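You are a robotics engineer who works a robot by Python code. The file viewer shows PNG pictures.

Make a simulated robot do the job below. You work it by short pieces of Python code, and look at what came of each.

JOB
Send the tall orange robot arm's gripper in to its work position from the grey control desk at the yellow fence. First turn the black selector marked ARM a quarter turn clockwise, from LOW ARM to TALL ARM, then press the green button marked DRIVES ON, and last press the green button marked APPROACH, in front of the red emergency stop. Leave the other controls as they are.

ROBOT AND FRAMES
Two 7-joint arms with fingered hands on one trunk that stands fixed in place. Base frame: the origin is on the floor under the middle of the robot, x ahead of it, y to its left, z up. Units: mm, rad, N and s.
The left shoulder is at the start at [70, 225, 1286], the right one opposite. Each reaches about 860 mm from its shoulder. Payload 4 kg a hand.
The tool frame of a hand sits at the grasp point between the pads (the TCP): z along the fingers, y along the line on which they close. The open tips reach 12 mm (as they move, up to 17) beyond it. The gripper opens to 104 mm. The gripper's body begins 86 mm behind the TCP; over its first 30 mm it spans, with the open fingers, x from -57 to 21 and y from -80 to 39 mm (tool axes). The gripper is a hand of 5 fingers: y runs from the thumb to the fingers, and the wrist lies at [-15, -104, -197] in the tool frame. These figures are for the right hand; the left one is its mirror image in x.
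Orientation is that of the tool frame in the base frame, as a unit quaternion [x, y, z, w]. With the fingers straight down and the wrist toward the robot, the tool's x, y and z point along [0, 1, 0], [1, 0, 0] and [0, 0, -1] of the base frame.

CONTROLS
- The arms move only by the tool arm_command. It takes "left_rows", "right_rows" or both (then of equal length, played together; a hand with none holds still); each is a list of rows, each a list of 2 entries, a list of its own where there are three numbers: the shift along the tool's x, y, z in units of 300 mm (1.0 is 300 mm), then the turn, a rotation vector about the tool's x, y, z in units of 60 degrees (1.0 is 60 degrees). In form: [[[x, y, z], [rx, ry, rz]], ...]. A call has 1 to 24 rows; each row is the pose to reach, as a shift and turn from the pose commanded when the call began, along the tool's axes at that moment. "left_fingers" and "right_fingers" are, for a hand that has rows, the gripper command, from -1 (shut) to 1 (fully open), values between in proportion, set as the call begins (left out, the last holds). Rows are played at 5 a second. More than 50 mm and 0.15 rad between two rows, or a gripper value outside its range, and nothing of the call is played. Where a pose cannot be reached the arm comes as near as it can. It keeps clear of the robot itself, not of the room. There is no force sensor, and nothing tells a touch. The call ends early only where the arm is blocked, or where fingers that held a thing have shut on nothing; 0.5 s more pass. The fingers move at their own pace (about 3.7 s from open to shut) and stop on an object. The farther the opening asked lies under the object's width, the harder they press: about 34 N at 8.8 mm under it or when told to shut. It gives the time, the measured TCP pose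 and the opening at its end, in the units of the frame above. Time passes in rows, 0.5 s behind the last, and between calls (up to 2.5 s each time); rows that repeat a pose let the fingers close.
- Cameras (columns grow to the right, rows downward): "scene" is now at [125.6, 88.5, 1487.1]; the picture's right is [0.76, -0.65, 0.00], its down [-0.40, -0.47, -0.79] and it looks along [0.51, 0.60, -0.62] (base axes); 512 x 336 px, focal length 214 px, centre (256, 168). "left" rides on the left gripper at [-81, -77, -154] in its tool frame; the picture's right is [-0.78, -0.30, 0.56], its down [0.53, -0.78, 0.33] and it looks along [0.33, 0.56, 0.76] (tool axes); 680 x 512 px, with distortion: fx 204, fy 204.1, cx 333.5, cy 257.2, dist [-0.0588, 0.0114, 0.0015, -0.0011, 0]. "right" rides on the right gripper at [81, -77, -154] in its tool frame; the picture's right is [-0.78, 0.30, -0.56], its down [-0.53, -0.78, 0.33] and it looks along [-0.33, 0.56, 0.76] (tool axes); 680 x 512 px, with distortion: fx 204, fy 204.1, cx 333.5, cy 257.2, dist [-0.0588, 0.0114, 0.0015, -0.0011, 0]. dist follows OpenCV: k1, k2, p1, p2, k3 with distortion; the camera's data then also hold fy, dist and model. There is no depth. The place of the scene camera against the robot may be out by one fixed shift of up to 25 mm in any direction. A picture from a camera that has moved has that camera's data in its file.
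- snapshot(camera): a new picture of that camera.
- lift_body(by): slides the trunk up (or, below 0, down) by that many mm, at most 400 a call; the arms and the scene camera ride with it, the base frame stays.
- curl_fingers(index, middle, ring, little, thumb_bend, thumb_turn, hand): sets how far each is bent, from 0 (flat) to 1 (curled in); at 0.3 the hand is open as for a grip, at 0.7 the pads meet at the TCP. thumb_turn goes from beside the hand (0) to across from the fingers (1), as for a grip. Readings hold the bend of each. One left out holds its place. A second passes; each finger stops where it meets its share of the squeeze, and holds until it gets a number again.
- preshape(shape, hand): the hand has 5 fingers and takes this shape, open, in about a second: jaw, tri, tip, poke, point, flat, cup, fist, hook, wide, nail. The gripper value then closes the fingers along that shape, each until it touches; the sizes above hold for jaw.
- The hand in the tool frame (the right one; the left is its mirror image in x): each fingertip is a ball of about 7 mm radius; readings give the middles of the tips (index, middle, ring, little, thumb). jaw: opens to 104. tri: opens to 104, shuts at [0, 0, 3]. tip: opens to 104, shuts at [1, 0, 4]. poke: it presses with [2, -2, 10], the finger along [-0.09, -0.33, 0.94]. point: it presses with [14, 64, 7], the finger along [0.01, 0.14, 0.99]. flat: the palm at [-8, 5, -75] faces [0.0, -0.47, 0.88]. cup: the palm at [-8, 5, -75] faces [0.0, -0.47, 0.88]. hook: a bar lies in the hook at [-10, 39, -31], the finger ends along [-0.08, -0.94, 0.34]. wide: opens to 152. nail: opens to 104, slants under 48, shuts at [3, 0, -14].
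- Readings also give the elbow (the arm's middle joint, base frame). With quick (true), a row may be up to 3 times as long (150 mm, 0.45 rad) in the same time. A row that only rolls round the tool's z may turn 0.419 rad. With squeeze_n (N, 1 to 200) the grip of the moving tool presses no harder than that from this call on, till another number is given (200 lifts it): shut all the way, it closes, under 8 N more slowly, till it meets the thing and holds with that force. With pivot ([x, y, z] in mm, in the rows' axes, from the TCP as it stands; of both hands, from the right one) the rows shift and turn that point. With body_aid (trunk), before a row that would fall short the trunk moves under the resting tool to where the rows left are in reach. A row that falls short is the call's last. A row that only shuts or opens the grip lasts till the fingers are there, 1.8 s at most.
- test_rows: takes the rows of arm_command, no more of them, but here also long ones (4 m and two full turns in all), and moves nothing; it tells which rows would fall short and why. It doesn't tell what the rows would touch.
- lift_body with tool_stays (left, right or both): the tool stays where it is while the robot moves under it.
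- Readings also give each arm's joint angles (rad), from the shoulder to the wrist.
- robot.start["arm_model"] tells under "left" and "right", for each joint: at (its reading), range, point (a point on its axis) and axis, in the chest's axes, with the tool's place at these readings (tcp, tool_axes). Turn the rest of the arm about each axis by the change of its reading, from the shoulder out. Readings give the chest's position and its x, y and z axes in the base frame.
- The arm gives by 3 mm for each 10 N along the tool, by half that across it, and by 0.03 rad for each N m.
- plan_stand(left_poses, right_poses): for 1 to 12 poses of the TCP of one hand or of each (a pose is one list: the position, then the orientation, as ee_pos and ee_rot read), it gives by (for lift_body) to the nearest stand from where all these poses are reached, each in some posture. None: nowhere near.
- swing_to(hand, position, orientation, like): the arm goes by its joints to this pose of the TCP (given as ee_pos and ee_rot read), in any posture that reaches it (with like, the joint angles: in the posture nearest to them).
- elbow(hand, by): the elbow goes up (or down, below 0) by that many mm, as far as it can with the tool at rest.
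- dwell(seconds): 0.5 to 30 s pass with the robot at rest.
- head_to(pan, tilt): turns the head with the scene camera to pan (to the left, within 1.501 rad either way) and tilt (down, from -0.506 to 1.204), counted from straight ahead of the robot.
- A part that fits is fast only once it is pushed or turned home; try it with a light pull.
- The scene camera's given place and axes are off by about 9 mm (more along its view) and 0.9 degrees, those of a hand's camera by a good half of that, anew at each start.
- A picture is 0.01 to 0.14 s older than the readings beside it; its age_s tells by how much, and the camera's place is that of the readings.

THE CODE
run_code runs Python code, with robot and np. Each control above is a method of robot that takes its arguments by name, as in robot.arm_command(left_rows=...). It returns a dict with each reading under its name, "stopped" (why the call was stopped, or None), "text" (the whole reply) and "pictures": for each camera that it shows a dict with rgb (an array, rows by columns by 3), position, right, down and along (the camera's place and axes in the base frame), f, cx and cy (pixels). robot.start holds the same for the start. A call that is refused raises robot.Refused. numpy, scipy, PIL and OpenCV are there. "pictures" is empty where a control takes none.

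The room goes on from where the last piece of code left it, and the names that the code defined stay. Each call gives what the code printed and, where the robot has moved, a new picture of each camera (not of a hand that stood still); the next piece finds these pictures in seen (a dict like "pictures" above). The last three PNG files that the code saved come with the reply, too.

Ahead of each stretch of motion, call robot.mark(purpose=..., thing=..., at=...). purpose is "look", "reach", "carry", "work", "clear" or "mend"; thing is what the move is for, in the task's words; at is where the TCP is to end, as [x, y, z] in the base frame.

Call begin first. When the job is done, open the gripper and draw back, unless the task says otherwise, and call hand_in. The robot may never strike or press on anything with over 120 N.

Request:
begin()

```text
The code runs in /workdir/runs/start0.
time_s: 0.0
left_ee_pos: [300.4, 414.8, 1248.1]
left_ee_rot: [0.707, 0.707, 0.001, 0.0]
left_gripper_width: 103.7
left_shape: jaw
left_bend: [0.3, 0.3, 0.3, 0.3, 0.3, 0.97]
left_fingertips: [[-5.9, 58.6, 3.3], [11.3, 58.7, 3.9], [28.4, 60.0, -0.1], [43.1, 56.8, -19.1], [0.1, -59.5, 2.3]]
left_joint angles: [1.311, 2.133, -0.763, 2.33, 1.883, -1.267, 0.337]
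left_elbow: [-84.4, 511.6, 1341.4]
right_ee_pos: [440.1, 48.7, 1201.1]
right_ee_rot: [0.707, 0.707, 0.0, 0.0]
right_gripper_width: 103.9
right_shape: jaw
right_bend: [0.3, 0.3, 0.3, 0.3, 0.3, 0.97]
right_fingertips: [[6.1, 58.2, 3.0], [-10.5, 59.0, 4.5], [-27.6, 59.1, -0.2], [-43.0, 57.2, -19.3], [0.2, -58.8, 2.0]]
right_joint angles: [1.967, 0.211, -1.566, 1.977, -1.815, 1.623, -1.384]
right_elbow: [373.4, -276.6, 1413.4]
trunk travel left (down, up): [-781.0, 159.0]
chest position: [0.3, 0.4, 1286.2]
chest axes: [[1.0, 0.0, -0.0001], [0.0, 1.0, -0.0002], [0.0001, 0.0002, 1.0]]
head pan, tilt: [0.862, 0.663]
at 0 s; pictures: scene, right, left
```

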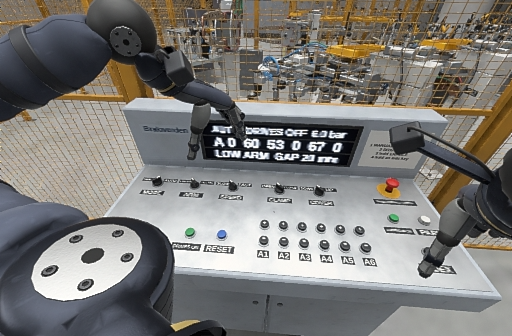

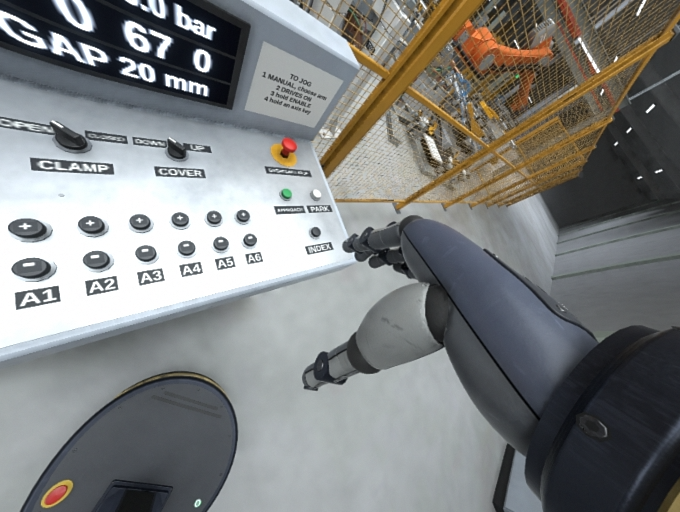

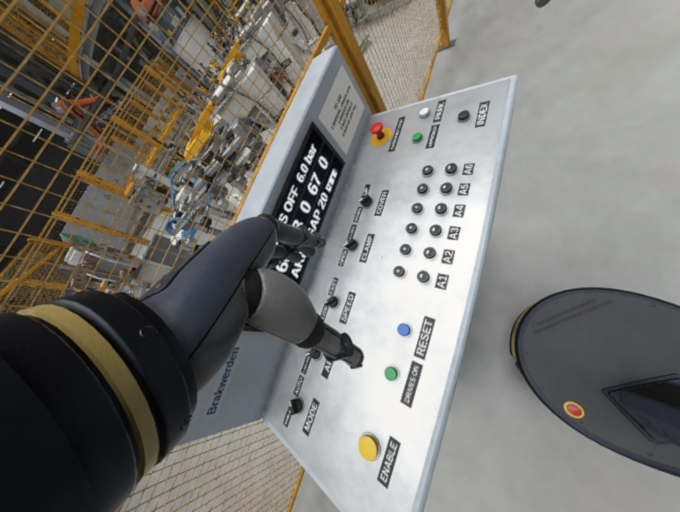

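```python
from PIL import Image
import cv2
S=robot.start
print(S.keys())
P0=S['pictures']
for k,v in P0.items():
    print(k,{a:(b if a!='rgb' else b.shape) for a,b in v.items()})
print(S['arm_model'])
def crop(p,box,s,name):
    im=Image.fromarray(np.asarray(p['rgb']).astype(np.uint8)).crop(box)
    im=im.resize((im.width*s,im.height*s),Image.BICUBIC); im.save(name)
crop(P0['scene'],(120,100,512,320),4,'a.png')
crop(P0['left'],(250,60,530,512),3,'b.png')
crop(P0['right'],(0,0,380,330),3,'c.png')
```

```text
dict_keys(['stopped', 'text', 'time_s', 'left_ee_pos', 'left_ee_rot', 'left_gripper_width', 'left_shape', 'left_bend', 'left_fingertips', 'left_joint angles', 'left_elbow', 'right_ee_pos', 'right_ee_rot', 'right_gripper_width', 'right_shape', 'right_bend', 'right_fingertips', 'right_joint angles', 'right_elbow', 'trunk travel left (down, up)', 'chest position', 'chest axes', 'head pan, tilt', 'pictures', 'arm_model'])
scene {'position': array([ 125.6,   88.5, 1487.1]), 'right': array([ 0.7597, -0.6503,  0.    ]), 'down': array([-0.4008, -0.4682, -0.7875]), 'along': array([ 0.5122,  0.5982, -0.6163]), 'f': 214.4, 'cx': 256.0, 'cy': 168.0, 'age_s': 0.041, 'rgb': (336, 512, 3)}
right {'position': array([ 361.2,  129.9, 1354.1]), 'right': array([ 0.2945, -0.7767,  0.5568]), 'down': array([-0.7776, -0.5333, -0.3328]), 'along': array([ 0.5554, -0.3349, -0.7611]), 'f': 204.0, 'cx': 333.5, 'cy': 257.2, 'fy': 204.1, 'dist': array([-0.0588,  0.0114,  0.0015, -0.0011,  0.    ]), 'model': 'radial', 'age_s': 0.023, 'rgb': (512, 680, 3)}
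left {'position': array([ 224.7,  335.6, 1403.3]), 'right': array([-0.2958, -0.7758, -0.5574]), 'down': array([-0.777 ,  0.5349, -0.332 ]), 'along': array([ 0.5557,  0.3349, -0.761 ]), 'f': 204.0, 'cx': 333.5, 'cy': 257.2, 'fy': 204.1, 'dist': array([-0.0588,  0.0114,  0.0015, -0.0011,  0.    ]), 'model': 'radial', 'age_s': 0.038, 'rgb': (512, 680, 3)}
{'left': {'at': [1.31074, 2.13192, -0.76288, 2.33019, 1.88373, -1.26746, 0.33772], 'range': [[-1.15192, 2.96706], [-0.40143, 2.56563], [-2.56563, 2.56563], [0.03491, 2.51327], [-2.86234, 2.86234], [-2.00713, 2.00713], [-3.00197, 3.00197]], 'point': [[69.8, 154.8, 0.1], [69.8, 224.8, 0.1], [18.9, 308.6, 13.7], [-84.9, 511.5, 56.3], [7.2, 497.5, 95.9], [196.7, 430.8, 159.8], [229.8, 430.8, 115.9]], 'axis': [[0.0, -1.0, -0.0002], [0.2569, -0.0002, 0.9664], [0.5143, -0.8466, -0.1369], [0.4138, 0.3848, -0.825], [-0.8989, 0.3163, -0.3033], [-0.2646, -0.9435, -0.1996], [-0.6019, -0.0002, 0.7986]], 'slides': [False, False, False, False, False, False, False], 'tcp': [301.1, 415.8, -37.4], 'tool_axes': [[0.0, 1.0, 0.0002], [1.0, 0.0, 0.0001], [0.0001, 0.0002, -1.0]]}, 'right': {'at': [1.96646, 0.21171, -1.56643, 1.97693, -1.81444, 1.62263, -1.38317], 'range': [[-1.15192, 2.96706], [-0.40143, 2.56563], [-2.56563, 2.56563], [0.03491, 2.51327], [-2.86234, 2.86234], [-2.00713, 2.00713], [-3.00197, 3.00197]], 'point': [[69.8, -155.2, 0.0], [69.8, -225.2, 0.0], [159.1, -246.0, 37.4], [371.4, -275.0, 126.1], [371.6, -173.9, 126.7], [333.7, 33.0, 111.9], [366.8, 33.0, 67.9]], 'axis': [[0.0, -1.0, -0.0002], [0.3856, 0.0002, -0.9227], [0.9021, -0.2102, 0.377], [-0.3864, -0.0045, 0.9223], [-0.1798, 0.9812, -0.0706], [-0.7846, -0.1863, -0.5913], [0.6019, 0.0001, -0.7986]], 'slides': [False, False, False, False, False, False, False], 'tcp': [438.2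, 48.0, -85.4], 'tool_axes': [[0.0001, 1.0, 0.0001], [1.0, -0.0001, 0.0], [0.0, 0.0001, -1.0]]}}
at 0 s; pictures: a.png, b.png, c.png
```

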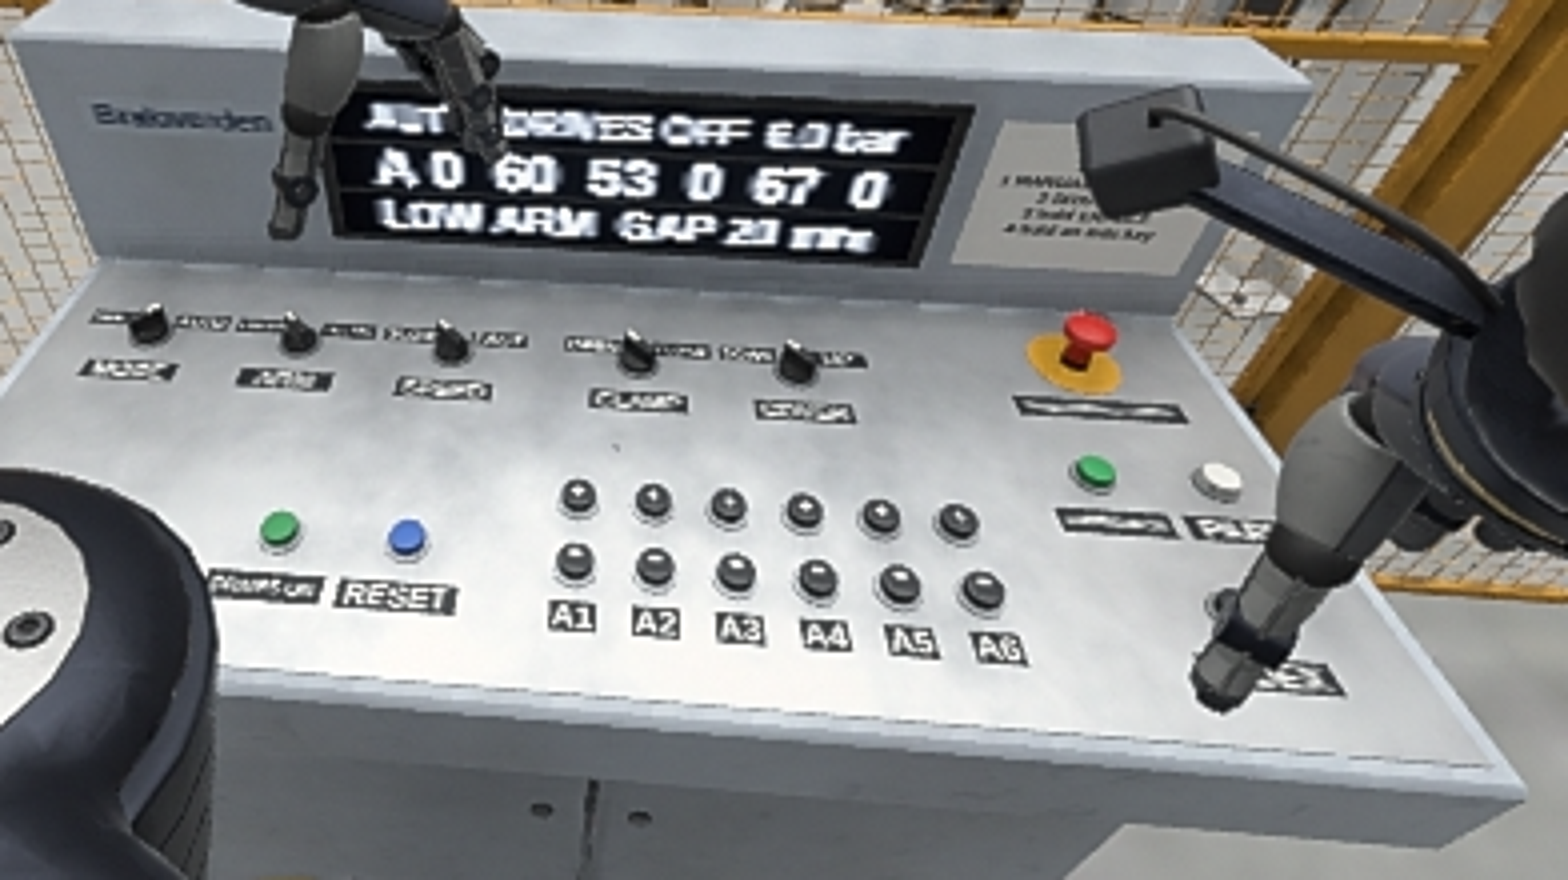

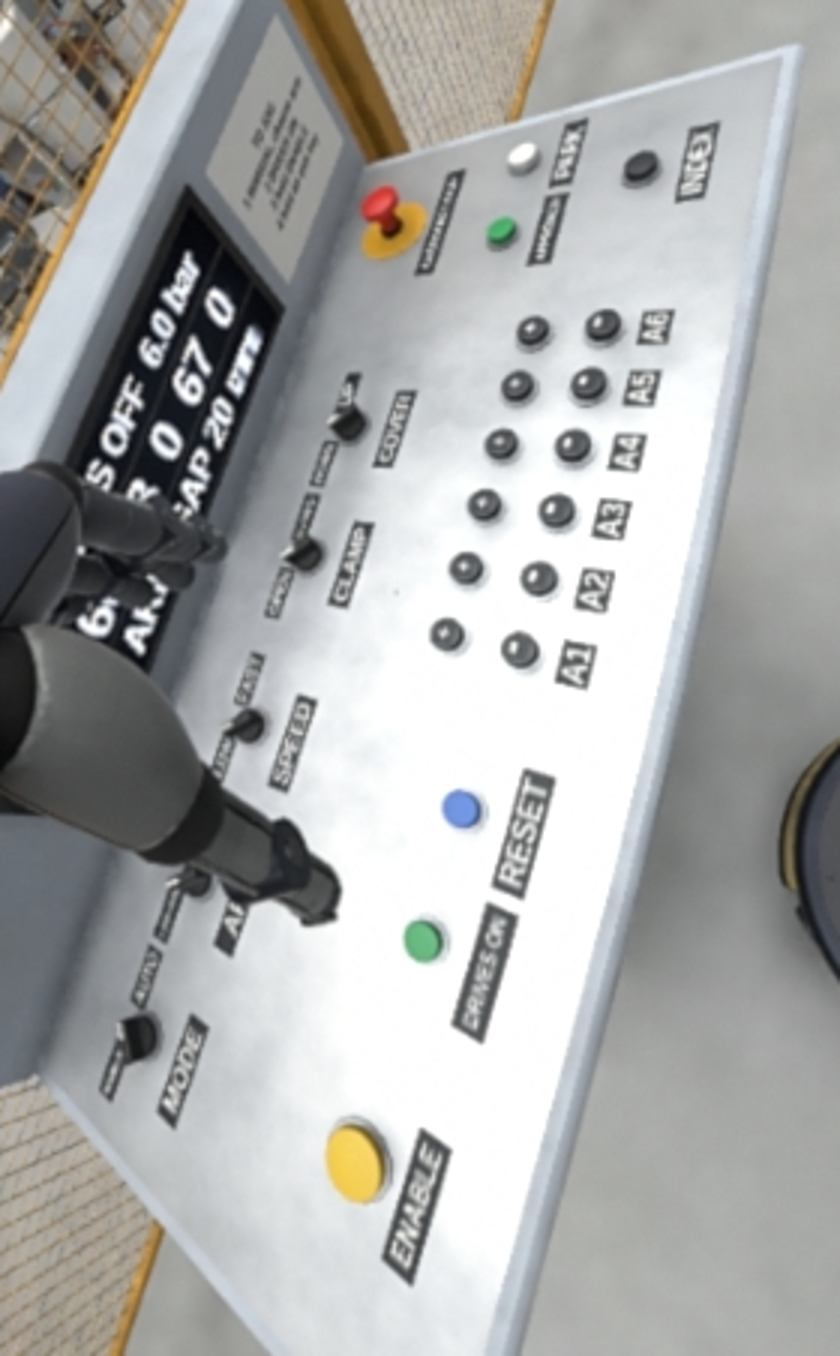

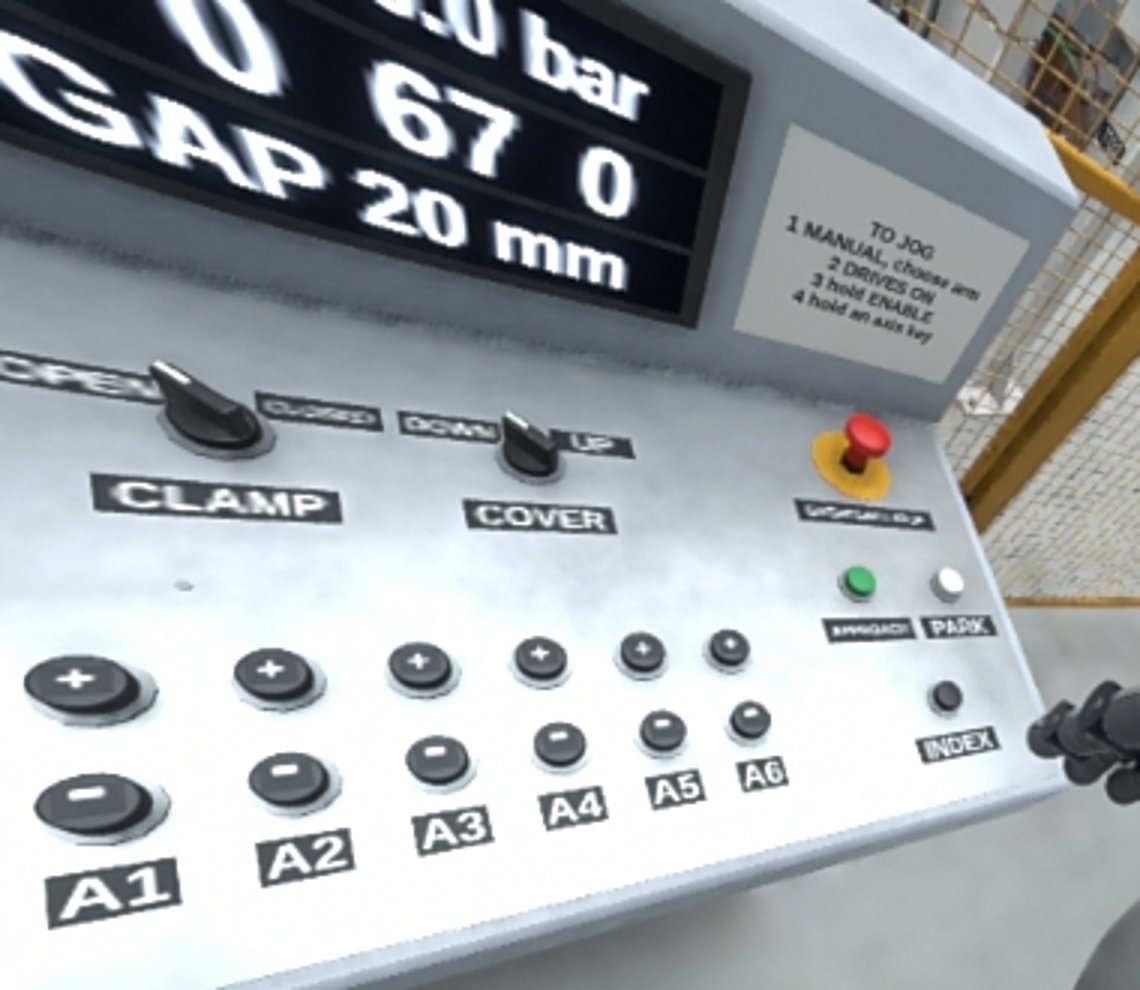

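```python
from scipy.spatial.transform import Rotation as Rot
from scipy.optimize import least_squares
np.set_printoptions(precision=3,suppress=True)
def camR(p): 
    M=np.array([p['right'],p['down'],p['along']]).T
    u,s,vt=np.linalg.svd(M); return u@vt
def proj(p,X,d=None):
    R=camR(p); c=np.array(p['position'],float)
    if d is not None:
        c=c+R@d[:3]; R=R@Rot.from_rotvec(d[3:]).as_matrix()
    Y=(np.atleast_2d(X)-c)@R
    x=Y[:,0]/Y[:,2]; y=Y[:,1]/Y[:,2]
    if 'dist' in p:
        k1,k2,p1,p2,k3=p['dist']; r2=x*x+y*y; f=1+k1*r2+k2*r2*r2+k3*r2**3
        x,y=x*f+2*p1*x*y+p2*(r2+2*x*x), y*f+p1*(r2+2*y*y)+2*p2*x*y
    return np.c_[p['f']*x+p['cx'],p.get('fy',p['f'])*y+p['cy']]
def ray(p,uv,d=None):
    R=camR(p); c=np.array(p['position'],float)
    if d is not None:
        c=c+R@d[:3]; R=R@Rot.from_rotvec(d[3:]).as_matrix()
    K=np.array([[p['f'],0,p['cx']],[0,p.get('fy',p['f']),p['cy']],[0,0,1]])
    q=cv2.undistortPointsIter(np.array([[uv]],float),K,np.array(p.get('dist',np.zeros(5)),float),None,None,(3,100,1e-9))[0,0]
    v=R@np.array([q[0],q[1],1]); return c,v/np.linalg.norm(v)
def tri(rs):
    A=np.zeros((3,3));b=np.zeros(3)
    for c,v in rs:
        M=np.eye(3)-np.outer(v,v);A+=M;b+=M@c
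    X=np.linalg.solve(A,b); return X,[np.linalg.norm(np.cross(X-c,v)) for c,v in rs]
F={'A1+':((577,493),(446,633),(76,680)),'A2+':((653,499),(465,567),(270,670)),'A3+':((728,504),(484,504),(419,662)),
'A4+':((805,509),(501,443),(540,654)),'A5+':((882,515),(517,385),(642,649)),'A6+':((960,520),(533,330),(730,644)),
'A1-':((574,557),(517,649),(87,795)),'A2-':((655,563),(538,578),(285,771)),'A3-':((736,569),(556,510),(435,753)),'A4-':((818,575),(572,445),(559,738)),'A5-':((901,581),(588,383),(662,725)),'A6-':((985,587),(602,325),(751,714)),
'APP':((1096,470),(500,231),(859,580)),'PARK':((1220,479),(521,157),(949,581)),'ES':((1091,328),(379,204),(869,433)),
'DRV':((279,526),(422,941),None),'RST':((406,536),(460,808),None),'IDX':(None,(640,167),(946,695)),
'lCLAMP':((638,402),(350,565),(216,499)),'lCOVER':((806,411),(394,430),(541,517)),'lSPEED':((443,389),(293,743),None),'lMODE':((128,370),(184,1070),None),
'lA1':((572,617),(575,665),(113,893)),'lA6':((1000,648),(656,327),(762,774)),'scrTR':((976,104),(189,184),(751,72)),'scrBR':((920,268),(284,311),(696,328)),'lAPP':((1117,523),(546,230),(869,630))}
obs=[]
for k,(s,l,r) in F.items():
    if s: obs.append((k,'scene',P0['scene'],np.array([120+s[0]/4,100+s[1]/4])))
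    if l: obs.append((k,'left',P0['left'],np.array([250+l[0]/3,60+l[1]/3])-0.5))
    if r: obs.append((k,'right',P0['right'],np.array([r[0]/3,r[1]/3])-0.5))
def BA(obs):
    names=sorted({o[0] for o in obs}); cams=['scene','left','right']
    X0=np.array([tri([ray(o[2],o[3]) for o in obs if o[0]==n])[0] for n in names])
    sg=np.array([[10,10,12,.01,.01,.01],[3,3,4,.006,.006,.006],[3,3,4,.006,.006,.006]])
    def res(z):
        D=z[:18].reshape(3,6);X=z[18:].reshape(-1,3)
        r=[(proj(o[2],X[names.index(o[0])],D[cams.index(o[1])])[0]-o[3])/0.4 for o in obs]
        return np.r_[np.concatenate(r),(D/sg).ravel()]
    s=least_squares(res,np.r_[np.zeros(18),X0.ravel()],x_scale='jac',loss='soft_l1',f_scale=2)
    D=dict(zip(cams,s.x[:18].reshape(3,6)));X=dict(zip(names,s.x[18:].reshape(-1,3)))
    print('rms px',np.sqrt(np.mean(s.fun[:-18]**2))*.4)
    return D,X,dict(zip(names,X0))
D,X,X0=BA(obs)
print(D)
for n in X: print(n,X[n],X0[n])
pl=np.array([X[n] for n in X if n[0]=='l'])
c=pl.mean(0);n=np.linalg.svd(pl-c)[2][2];n*=np.sign(n[2]);print(c,n,(pl-c)@n)
print({k:round((X[k]-c)@n,1) for k in X})
```

```text
rms px 0.22928740447413265
{'scene': array([-4.906,  1.431,  3.337, -0.001,  0.003, -0.008]), 'left': array([  0.873,  -0.547, -10.294,  -0.002,   0.002,   0.008]), 'right': array([-2.126, -1.953,  4.492,  0.003,  0.004, -0.002])}
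A1+ [418.859 391.874 935.975] [417.609 391.792 941.973]
A1- [379.242 352.215 935.628] [378.634 352.587 940.584]
A2+ [460.131 351.068 936.144] [460.047 352.33  938.299]
A2- [420.245 310.624 936.416] [420.093 311.941 938.494]
A3+ [501.803 310.081 934.947] [502.841 312.322 934.361]
A3- [461.153 269.528 936.493] [462.253 271.575 935.379]
A4+ [543.246 269.136 935.599] [546.605 271.784 931.177]
A4- [502.898 228.571 935.614] [505.872 230.836 931.163]
A5+ [584.268 228.119 935.451] [590.577 230.634 927.31 ]
A5- [543.437 187.594 936.825] [548.99  189.398 928.713]
A6+ [625.454 186.978 935.752] [635.123 188.783 924.07 ]
A6- [585.983 146.6   935.155] [594.558 147.436 923.667]
APP [755.261 140.412 935.166] [774.889 140.523 917.089]
DRV [226.756 513.661 936.967] [230.901 514.89  936.89 ]
ES [879.864 209.02  967.956] [906.047 211.781 949.916]
IDX [705.006  25.178 937.014] [722.749  21.043 919.009]
PARK [825.289  72.388 934.65 ] [852.583  68.869 912.061]
RST [296.243 447.09  933.571] [300.768 450.064 930.349]
lA1 [350.036 322.663 924.271] [350.306 323.704 929.037]
lA6 [555.344 118.076 928.307] [562.496 118.379 918.094]
lAPP [725.87  109.181 924.588] [743.544 108.322 907.035]
lCLAMP [527.361 435.905 930.589] [527.384 436.553 933.117]
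lCOVER [635.361 335.39  924.978] [640.526 338.661 920.13 ]
lMODE [201.543 761.161 928.252] [204.405 745.438 944.115]
lSPEED [407.514 559.108 927.17 ] [409.226 558.027 930.792]
scrBR [843.01 359.24 967.55] [858.92  365.178 956.088]
scrTR [ 832.673  355.767 1149.78 ] [ 850.768  362.052 1141.827]
[486.147 377.355 926.879] [-0.002 -0.005  1.   ] [-2.044  2.616 -1.411  3.323 -1.996 -0.008 -0.48 ]
{'A1+': np.float64(9.2), 'A1-': np.float64(9.1), 'A2+': np.float64(9.5), 'A2-': np.float64(10.0), 'A3+': np.float64(8.4), 'A3-': np.float64(10.2), 'A4+': np.float64(9.2), 'A4-': np.float64(9.5), 'A5+': np.float64(9.1), 'A5-': np.float64(10.8), 'A6+': np.float64(9.6), 'A6-': np.float64(9.3), 'APP': np.float64(8.9), 'DRV': np.float64(9.9), 'ES': np.float64(41.1), 'IDX': np.float64(11.5), 'PARK': np.float64(8.6), 'RST': np.float64(6.7), 'lA1': np.float64(-2.0), 'lA6': np.float64(2.6), 'lAPP': np.float64(-1.4), 'lCLAMP': np.float64(3.3), 'lCOVER': np.float64(-2.0), 'lMODE': np.float64(-0.0), 'lSPEED': np.float64(-0.5), 'scrBR': np.float64(40.0), 'scrTR': np.float64(222.3)}
at 0 s; pictures: none, as the robot has not moved
```

```python
U=X['A6+']+X['A6-']-X['A1+']-X['A1-'];U[2]=0;U/=np.linalg.norm(U);V=np.array([-U[1],U[0],0]);Z=np.array([0,0,1.])
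print(U,V)
def rect(p,d,ctr,w,h,s):
    a,b=np.meshgrid((np.arange(int(w*s))+.5)/s-w/2,h/2-(np.arange(int(h*s))+.5)/s)
    Pw=ctr+a.reshape(-1,1)*U+b.reshape(-1,1)*V
    q=proj(p,Pw,d).astype(np.float32)
    if 'dist' not in p: q-=0.5
    return cv2.remap(np.asarray(p['rgb']).astype(np.uint8),q[:,0].reshape(a.shape),q[:,1].reshape(a.shape),cv2.INTER_CUBIC)
ctr=np.array([480,430,927.])
Image.fromarray(np.vstack([rect(P0[k],D[k],ctr,1200,480,1) for k in ['scene','left','right']])).save('a.png')
def avg(cam,n=6):
    ps=[robot.snapshot(camera=cam)['pictures'][cam] for i in range(n)]
    p=dict(ps[-1]);p['rgb']=np.mean([q['rgb'] for q in ps],0).round().astype(np.uint8);return p
A0={k:avg(k,3) for k in ['scene','left','right']}
crop(A0['right'],(30,105,210,175),8,'b.png')
crop(A0['scene'],(135,165,335,205),8,'c.png')
def onz(p,uv,z,d=None):
    c,v=ray(p,uv,d);return c+v*(z-c[2])/v[2]
```

```text
[ 0.71  -0.705  0.   ] [0.705 0.71  0.   ]
at 0 s; pictures: a.png, b.png, c.png
```

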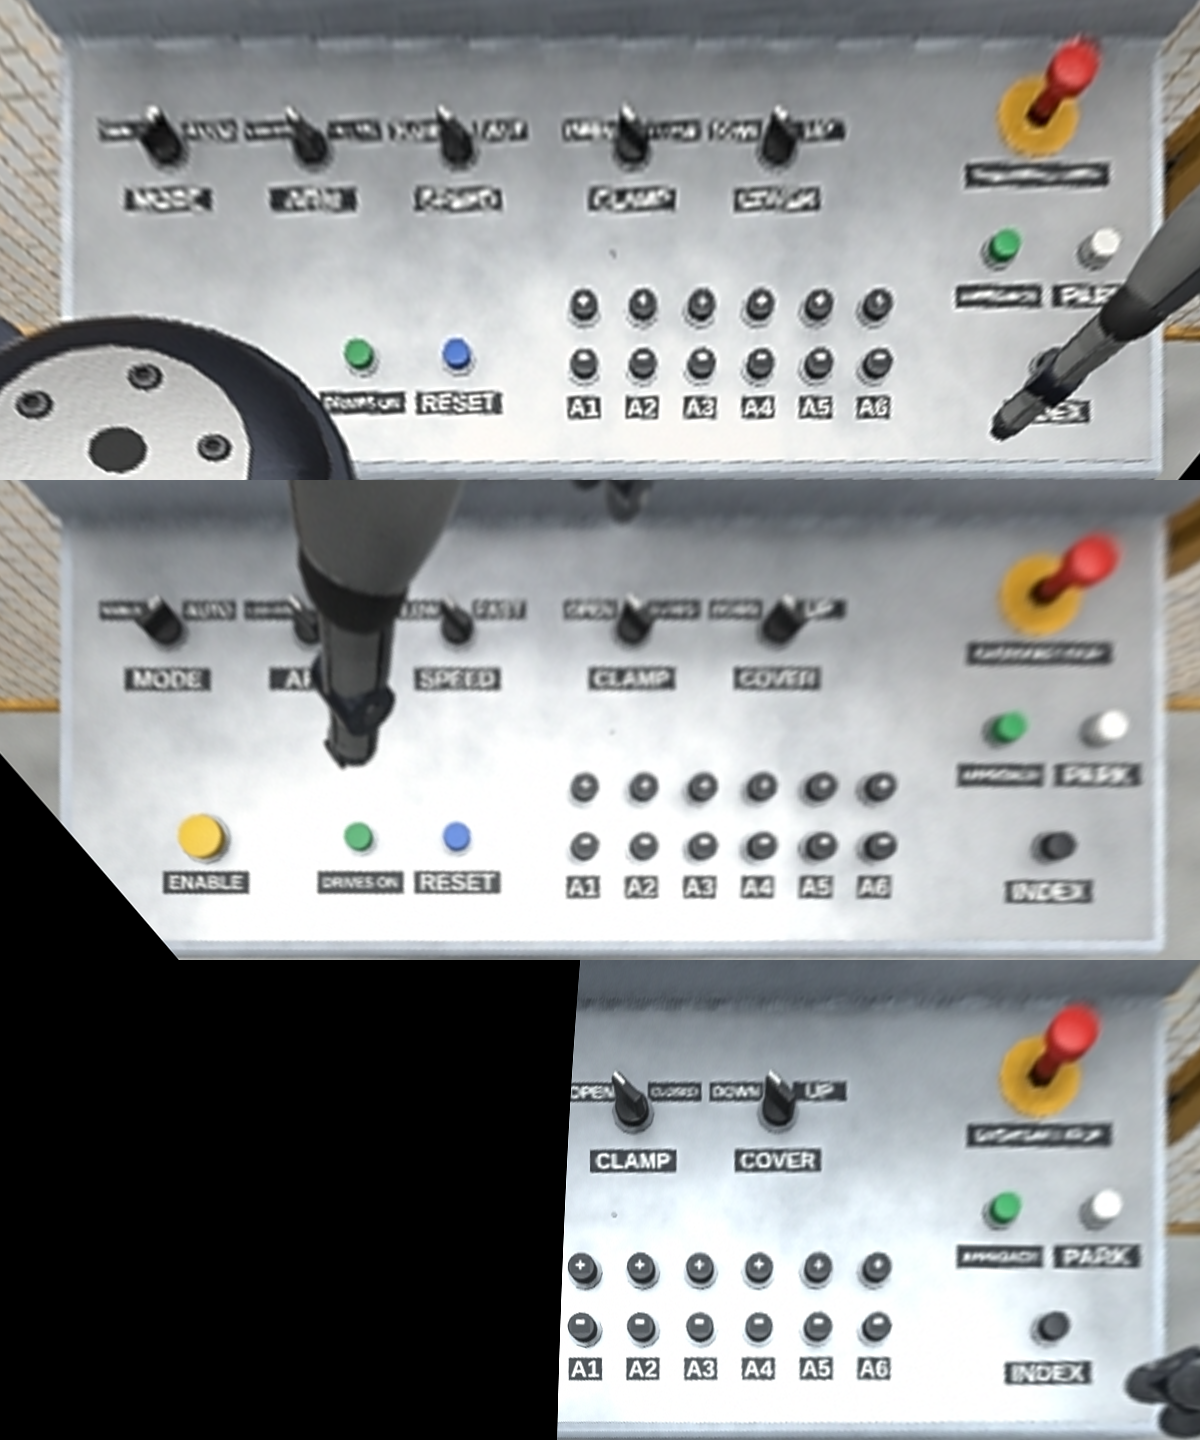

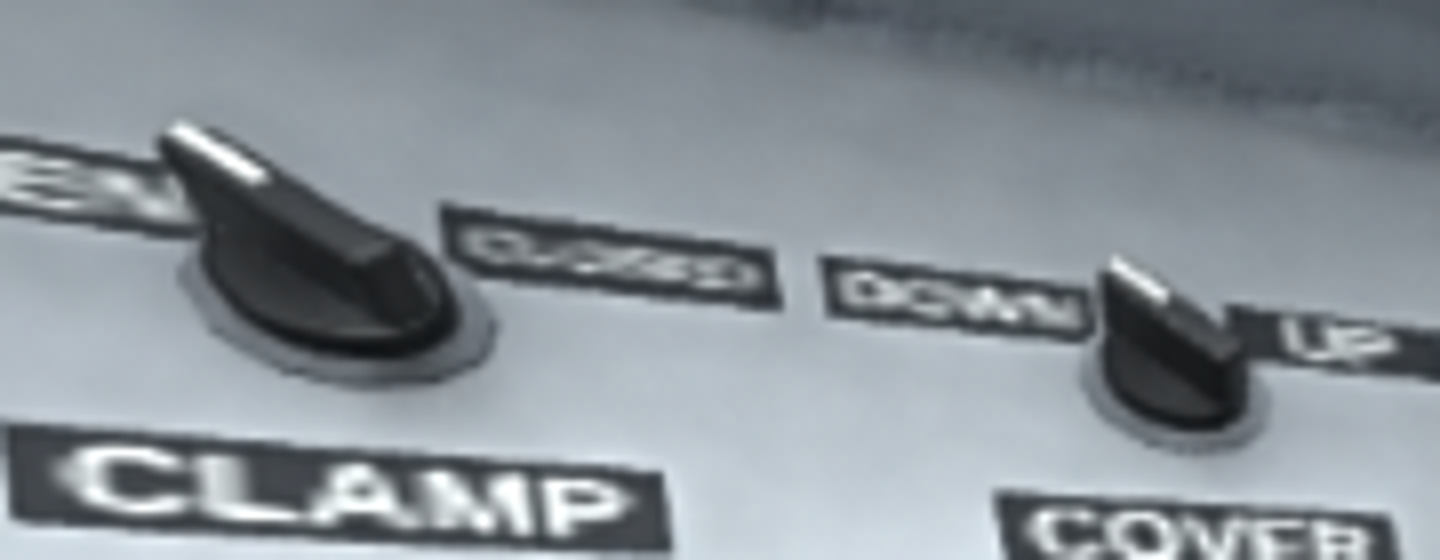

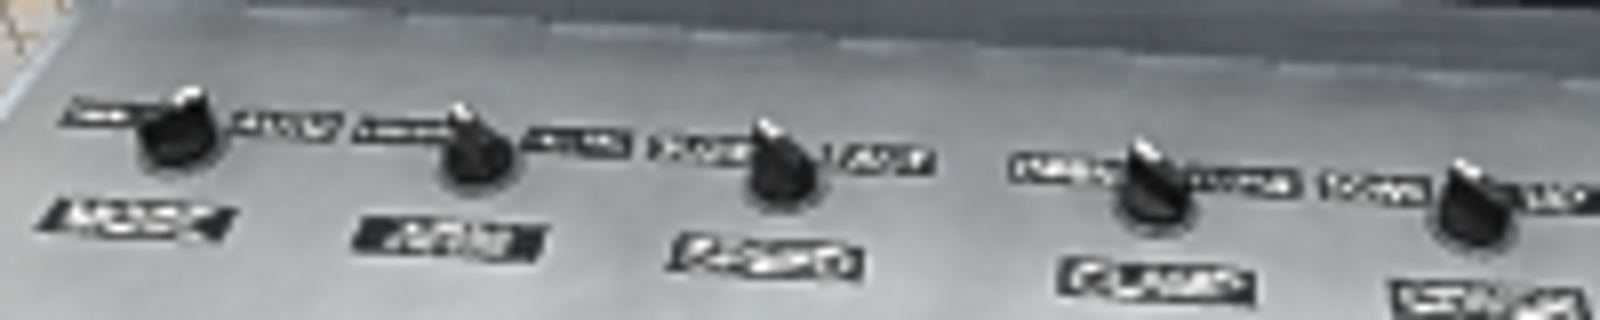

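```python
def uvz(P): 
    P=np.array(P); return np.array([(P-ctr)@U,(P-ctr)@V,P[2]])
for z in (945,950,955,960):
    q=np.array([uvz(onz(A0['right'],np.array([30+a/8,105+b/8])-.5,z,D['right'])) for a,b in [(160,138),(205,125),(400,245),(355,265)]])
    print(z,q.mean(0),np.linalg.norm(q[0]-q[3]),np.linalg.norm(q[2]-q[3]),np.degrees(np.arctan2(*(q[0]+q[1]-q[2]-q[3])[1::-1])))
q=np.array([uvz(onz(A0['right'],np.array([30+a/8,105+b/8])-.5,929,D['right'])) for a,b in [(178,272),(215,330),(290,375),(380,388),(460,372),(496,325),(470,280)]])
s=least_squares(lambda z:np.hypot(q[:,0]-z[0],q[:,1]-z[1])-z[2],[30,90,20]);print('ring',s.x)
# panel top
for uv in [(15,38),(1308,85)]:
    c,v=ray(P0['scene'],(120+uv[0]/4,100+uv[1]/4),D['scene']);t=(200-(c-ctr)@V)/(v@V);print('top',uvz(c+t*v))
K=ctr-287*U+88*V;print(K)
R0=np.array([[0,1,0],[1,0,0],[0,0,-1.]]).T
def rz(a): return Rot.from_euler('z',a,degrees=True).as_matrix()
def lean(ax,ay):
    # ax: wrist toward upright; ay: wrist toward the camera side
    return R0@Rot.from_euler('y',ay,degrees=True).as_matrix()@Rot.from_euler('x',ax,degrees=True).as_matrix()
def mkrows(p0,Ra,poses):
    return [[list(map(float,Ra.T@(p-p0)/300)),list(map(float,Rot.from_matrix(Ra.T@R).as_rotvec()/np.radians(60)))] for p,R in poses]
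pL=np.array(S['left_ee_pos']);RL=Rot.from_quat(S['left_ee_rot']).as_matrix()
G=K+[0,0,25]
for ax,ay in [(0,25),(10,20),(10,30),(15,20),(15,30)]:
    Rg=lean(ax,ay)
    print('==',ax,ay,'wrist',[uvz(G+rz(-a)@Rg@[15,-104,-197]) for a in (0,45,100)],'cam',[uvz(G+rz(-a)@Rg@[-81,-77,-154]) for a in (0,100)])
    poses=[(G+[0,0,70],Rg),(G,Rg)]+[(G,rz(-a)@Rg) for a in (20,40,60,80,90,100,110)]
    print(robot.test_rows(left_rows=mkrows(pL,RL,poses))['text'])
```

```text
945 [ 31.061  96.437 945.   ] 32.90800585823228 9.201318839281635 132.90279401041738
950 [ 32.267  91.626 950.   ] 32.5018815941585 9.087763528205977 132.90279401041732
955 [ 33.473  86.815 955.   ] 32.095757330084844 8.974208217130226 132.90279401041732
960 [ 34.678  82.004 960.   ] 31.68963306601116 8.86065290605467 132.90279401041744
ring [33.497 85.322 20.764]
top [-537.782  200.    1173.015]
top [ 559.121  200.    1177.751]
[338.377 694.681 927.   ]
== 0 25 wrist [array([-311.702,  -34.713, 1136.882]), array([-391.238,   18.696, 1136.882]), array([-403.559,  133.636, 1136.882])] cam [array([-244.04 ,  -64.526, 1057.339]), array([-444.668,   72.178, 1057.339])]
left hand would fall short: row 9 (row 9: the arm is stretched; short by 1.0 mm and 0.175 rad; no clear posture reaches the last pose from here; it does with the tool turned by [0.454, -0.157, 0.227] rad about the base axes; with body_aid the robot looks for a place from which the rows are in reach)
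left fingertips at the last pose, as now bent (base frame): [[315.0, 642.0, 947.0], [330.0, 636.0, 953.0], [342.0, 631.0, 964.0], [349.0, 631.0, 988.0], [360.0, 751.0, 950.0]]
== 10 20 wrist [array([-294.22 ,   -1.529, 1156.408]), array([-355.411,   29.799, 1156.408]), array([-373.915,  110.656, 1156.408])] cam [array([-228.418,  -40.646, 1079.375]), array([-423.864,   52.647, 1079.375])]
every row is in reach
left fingertips at the last pose, as now bent (base frame): [[318.0, 643.0, 938.0], [334.0, 636.0, 943.0], [347.0, 630.0, 952.0], [354.0, 627.0, 975.0], [356.0, 751.0, 960.0]]
== 10 30 wrist [array([-269.833,  -26.083, 1143.155]), array([-355.53 ,   -4.808, 1143.155]), array([-402.331,   90.904, 1143.155])] cam [array([-214.251,  -54.911, 1054.421]), array([-440.372,   41.172, 1054.421])]
every row is in reach
left fingertips at the last pose, as now bent (base frame): [[321.0, 642.0, 938.0], [335.0, 636.0, 945.0], [346.0, 630.0, 957.0], [349.0, 629.0, 981.0], [355.0, 752.0, 959.0]]
== 15 20 wrist [array([-279.683,   10.432, 1161.236]), array([-336.675,   27.977, 1161.236]), array([-364.66 ,   94.264, 1161.236])] cam [array([-217.2  ,  -31.264, 1082.805]), array([-416.573,   39.971, 1082.805])]
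every row is in reach
left fingertips at the last pose, as now bent (base frame): [[320.0, 643.0, 933.0], [336.0, 637.0, 938.0], [349.0, 630.0, 947.0], [355.0, 626.0, 970.0], [354.0, 751.0, 965.0]]
== 15 30 wrist [array([-254.724,  -14.699, 1147.605]), array([-336.797,   -7.442, 1147.605]), array([-393.743,   74.048, 1147.605])] cam [array([-202.627,  -45.938, 1057.583]), array([-433.555,   28.167, 1057.583])]
every row is in reach
left fingertips at the last pose, as now bent (base frame): [[323.0, 642.0, 934.0], [338.0, 636.0, 941.0], [349.0, 630.0, 953.0], [352.0, 627.0, 977.0], [352.0, 752.0, 964.0]]
at 0 s; pictures: scene
```

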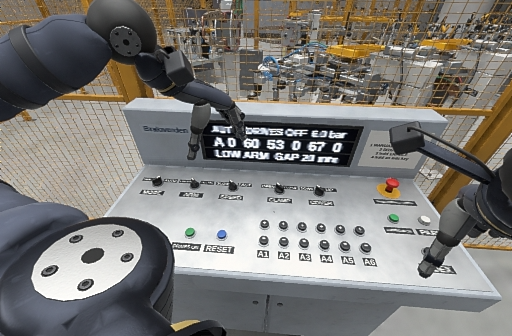

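```python
from scipy.spatial.transform import Slerp
cur={'left':(pL,RL),'right':(np.array(S['right_ee_pos']),Rot.from_quat(S['right_ee_rot']).as_matrix())}
def path(p0,Ra,p1,Rb,step=42,rs=0.12,via=None,nmin=3):
    rv=Rot.from_matrix(Ra.T@Rb).as_rotvec()
    ctrl=[p0]+([] if via is None else list(via))+[p1]
    def bez(t):
        q=[np.array(c,float) for c in ctrl]
        while len(q)>1:q=[a*(1-t)+b*t for a,b in zip(q,q[1:])]
        return q[0]
    ts=np.linspace(0,1,201);B=np.array([bez(t) for t in ts]);L=np.r_[0,np.cumsum(np.linalg.norm(np.diff(B,axis=0),axis=1))]+ts*1e-6
    for n in range(nmin,25):
        w=np.minimum(1,np.minimum(np.arange(n)+1,n-np.arange(n))/3);s=np.cumsum(w)/w.sum();m=w.max()/w.sum()
        if m*L[-1]<=step and m*np.linalg.norm(rv)<=rs:break
    return [(bez(np.interp(a*L[-1],L,ts)),Ra@Rot.from_rotvec(rv*a).as_matrix()) for a in s]
def show(r,h):
    print('t',r['time_s'],'stopped',r['stopped'])
    for k in ('ee_pos','ee_rot','gripper_width','bend','fingertips','joint angles','elbow'):print(' ',k,r[h+'_'+k])
    print('  chest',r['chest position'])
def go(h,poses,fingers=None,**kw):
    a={h+'_rows':mkrows(*cur[h],poses)}
    if fingers is not None:a[h+'_fingers']=fingers
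    r=robot.arm_command(**a,**kw);cur[h]=poses[-1];show(r,h)
    print('  err',np.array(r[h+'_ee_pos'])-poses[-1][0],np.degrees(Rot.from_matrix(Rot.from_quat(r[h+'_ee_rot']).as_matrix()@poses[-1][1].T).as_rotvec()))
    return r
Rg=lean(10,22)
pre=K+[0,0,75]
robot.mark(purpose='reach',thing='black selector marked ARM',at=list(map(float,K+[0,0,24])))
r=robot.preshape(shape='tip',hand='left');show(r,'left')
r1=go('left',path(*cur['left'],pre,Rg,via=[pre+[-15,-50,110]]),fingers=-0.25)
A1={k:avg(k,3) for k in ['scene','left']}
crop(A1['left'],(200,150,480,420),4,'a.png')
```

```text
t 0.9 stopped None
  ee_pos [300.3, 414.8, 1248.1]
  ee_rot [0.707, 0.707, 0.001, 0.0]
  gripper_width 103.0
  bend [0.31, 0.9, 0.92, 0.92, 0.3, 0.97]
  fingertips [[-0.3, 58.5, 2.5], [8.8, -2.7, -41.3], [24.7, -7.8, -50.4], [37.4, -8.6, -54.7], [0.1, -59.5, 2.3]]
  joint angles [1.311, 2.133, -0.763, 2.33, 1.883, -1.267, 0.339]
  elbow [-84.4, 511.6, 1341.4]
  chest [0.2, 0.4, 1286.2]
t 3.9 stopped None
  ee_pos [338.9, 694.2, 1002.5]
  ee_rot [0.679, 0.704, 0.07, -0.197]
  gripper_width 39.1
  bend [0.55, 0.93, 0.95, 0.96, 0.55, 1.0]
  fingertips [[0.5, 25.8, 3.8], [8.7, -4.1, -46.6], [25.0, -7.3, -54.6], [36.5, -8.2, -62.7], [-0.1, -27.6, 2.8]]
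  joint angles [1.101, 1.885, -1.513, 1.676, 1.302, -0.649, -0.08]
  elbow [-3.8, 544.5, 1323.3]
  chest [0.8, 0.5, 1285.0]
  err [ 0.523 -0.481  0.5  ] [-0.143  0.45   0.222]
at 4 s; pictures: scene, left, a.png
```

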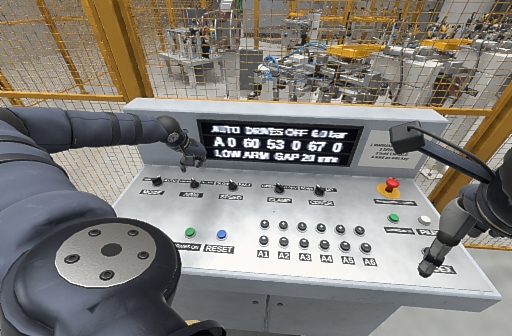

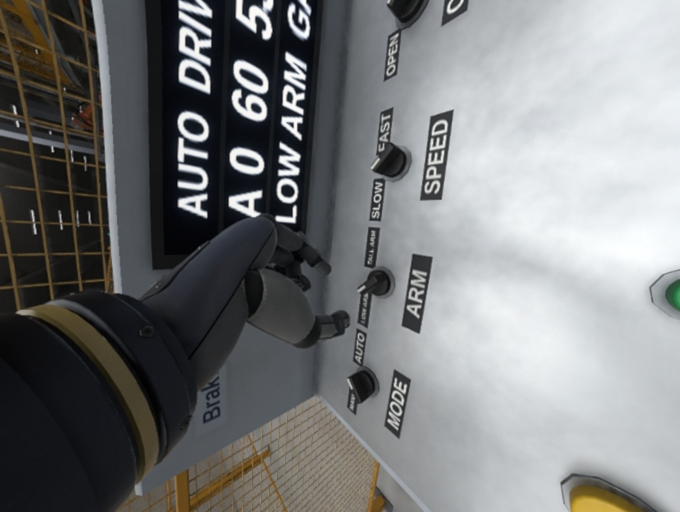

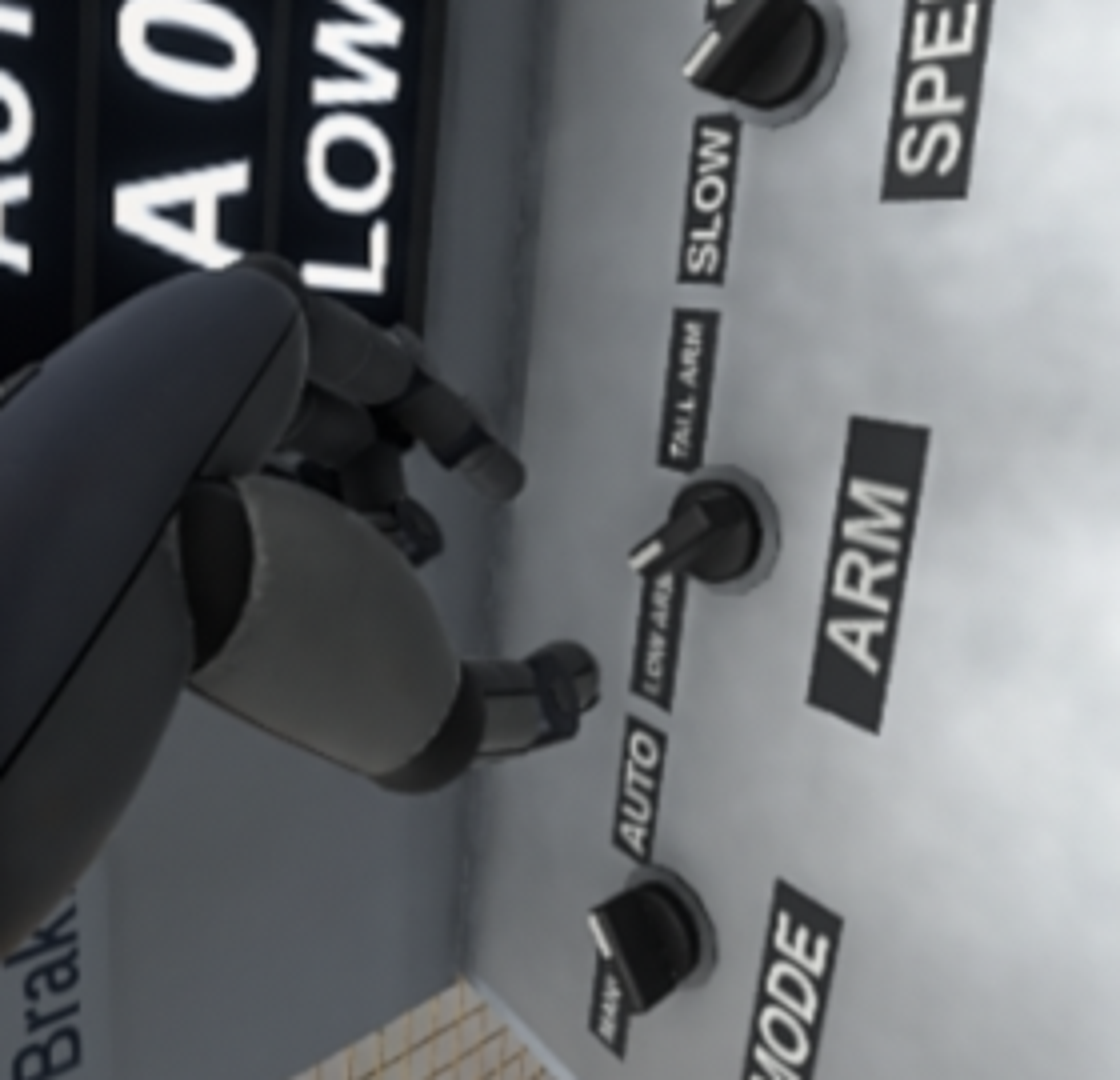

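```python
from PIL import ImageDraw
def tips(r,h): return np.array(r[h+'_ee_pos'])+np.array(r[h+'_fingertips'])@Rot.from_quat(r[h+'_ee_rot']).as_matrix().T
def over(p,box,s,sets,name,gam=1):
    a=(255*(np.asarray(p['rgb'])/255.)**gam).astype(np.uint8)
    im=Image.fromarray(a).crop(box);im=im.resize((im.width*s,im.height*s),Image.BICUBIC);dr=ImageDraw.Draw(im)
    for Xs,d,col in sets:
        for q in proj(p,Xs,d):
            q=(q+(0.5 if 'dist' in p else 0)-box[:2])*s;dr.ellipse([q[0]-2,q[1]-2,q[0]+2,q[1]+2],fill=col)
    im.save(name)
def circ(c,r,n=24): 
    t=np.linspace(0,2*np.pi,n,endpoint=False);return c+np.c_[r*np.cos(t),r*np.sin(t),0*t]
T=tips(r1,'left')[[0,4]]
over(A1['left'],(300,240,440,350),9,[(T,None,'red'),(T,D['left'],'lime'),(circ(K+[0,0,2],20.7),D['left'],'lime'),(circ(K+[0,0,2],20.7),None,'red')],'a.png',.6)
c2=K+40*U-40*V
Image.fromarray(np.vstack([rect(p,D[k],c2,560,180,2) for k,p in [('scene',A1['scene']),('left',A0['left']),('left',A1['left'])]])).save('b.png')
over(A1['scene'],(160,135,230,205),12,[(T,None,'red'),(T,D['scene'],'lime')],'c.png',.6)
print({k:v for k,v in A1['left'].items() if k!='rgb'})
```

```text
{'position': array([ 290.8,  558.3, 1125.8]), 'right': array([-0.391, -0.533, -0.75 ]), 'down': array([-0.822,  0.569,  0.025]), 'along': array([ 0.413,  0.626, -0.661]), 'f': 204.0, 'cx': 333.5, 'cy': 257.2, 'fy': 204.1, 'dist': array([-0.059,  0.011,  0.002, -0.001,  0.   ]), 'model': 'radial', 'age_s': 0.054}
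at 4 s; pictures: a.png, b.png, c.png
```

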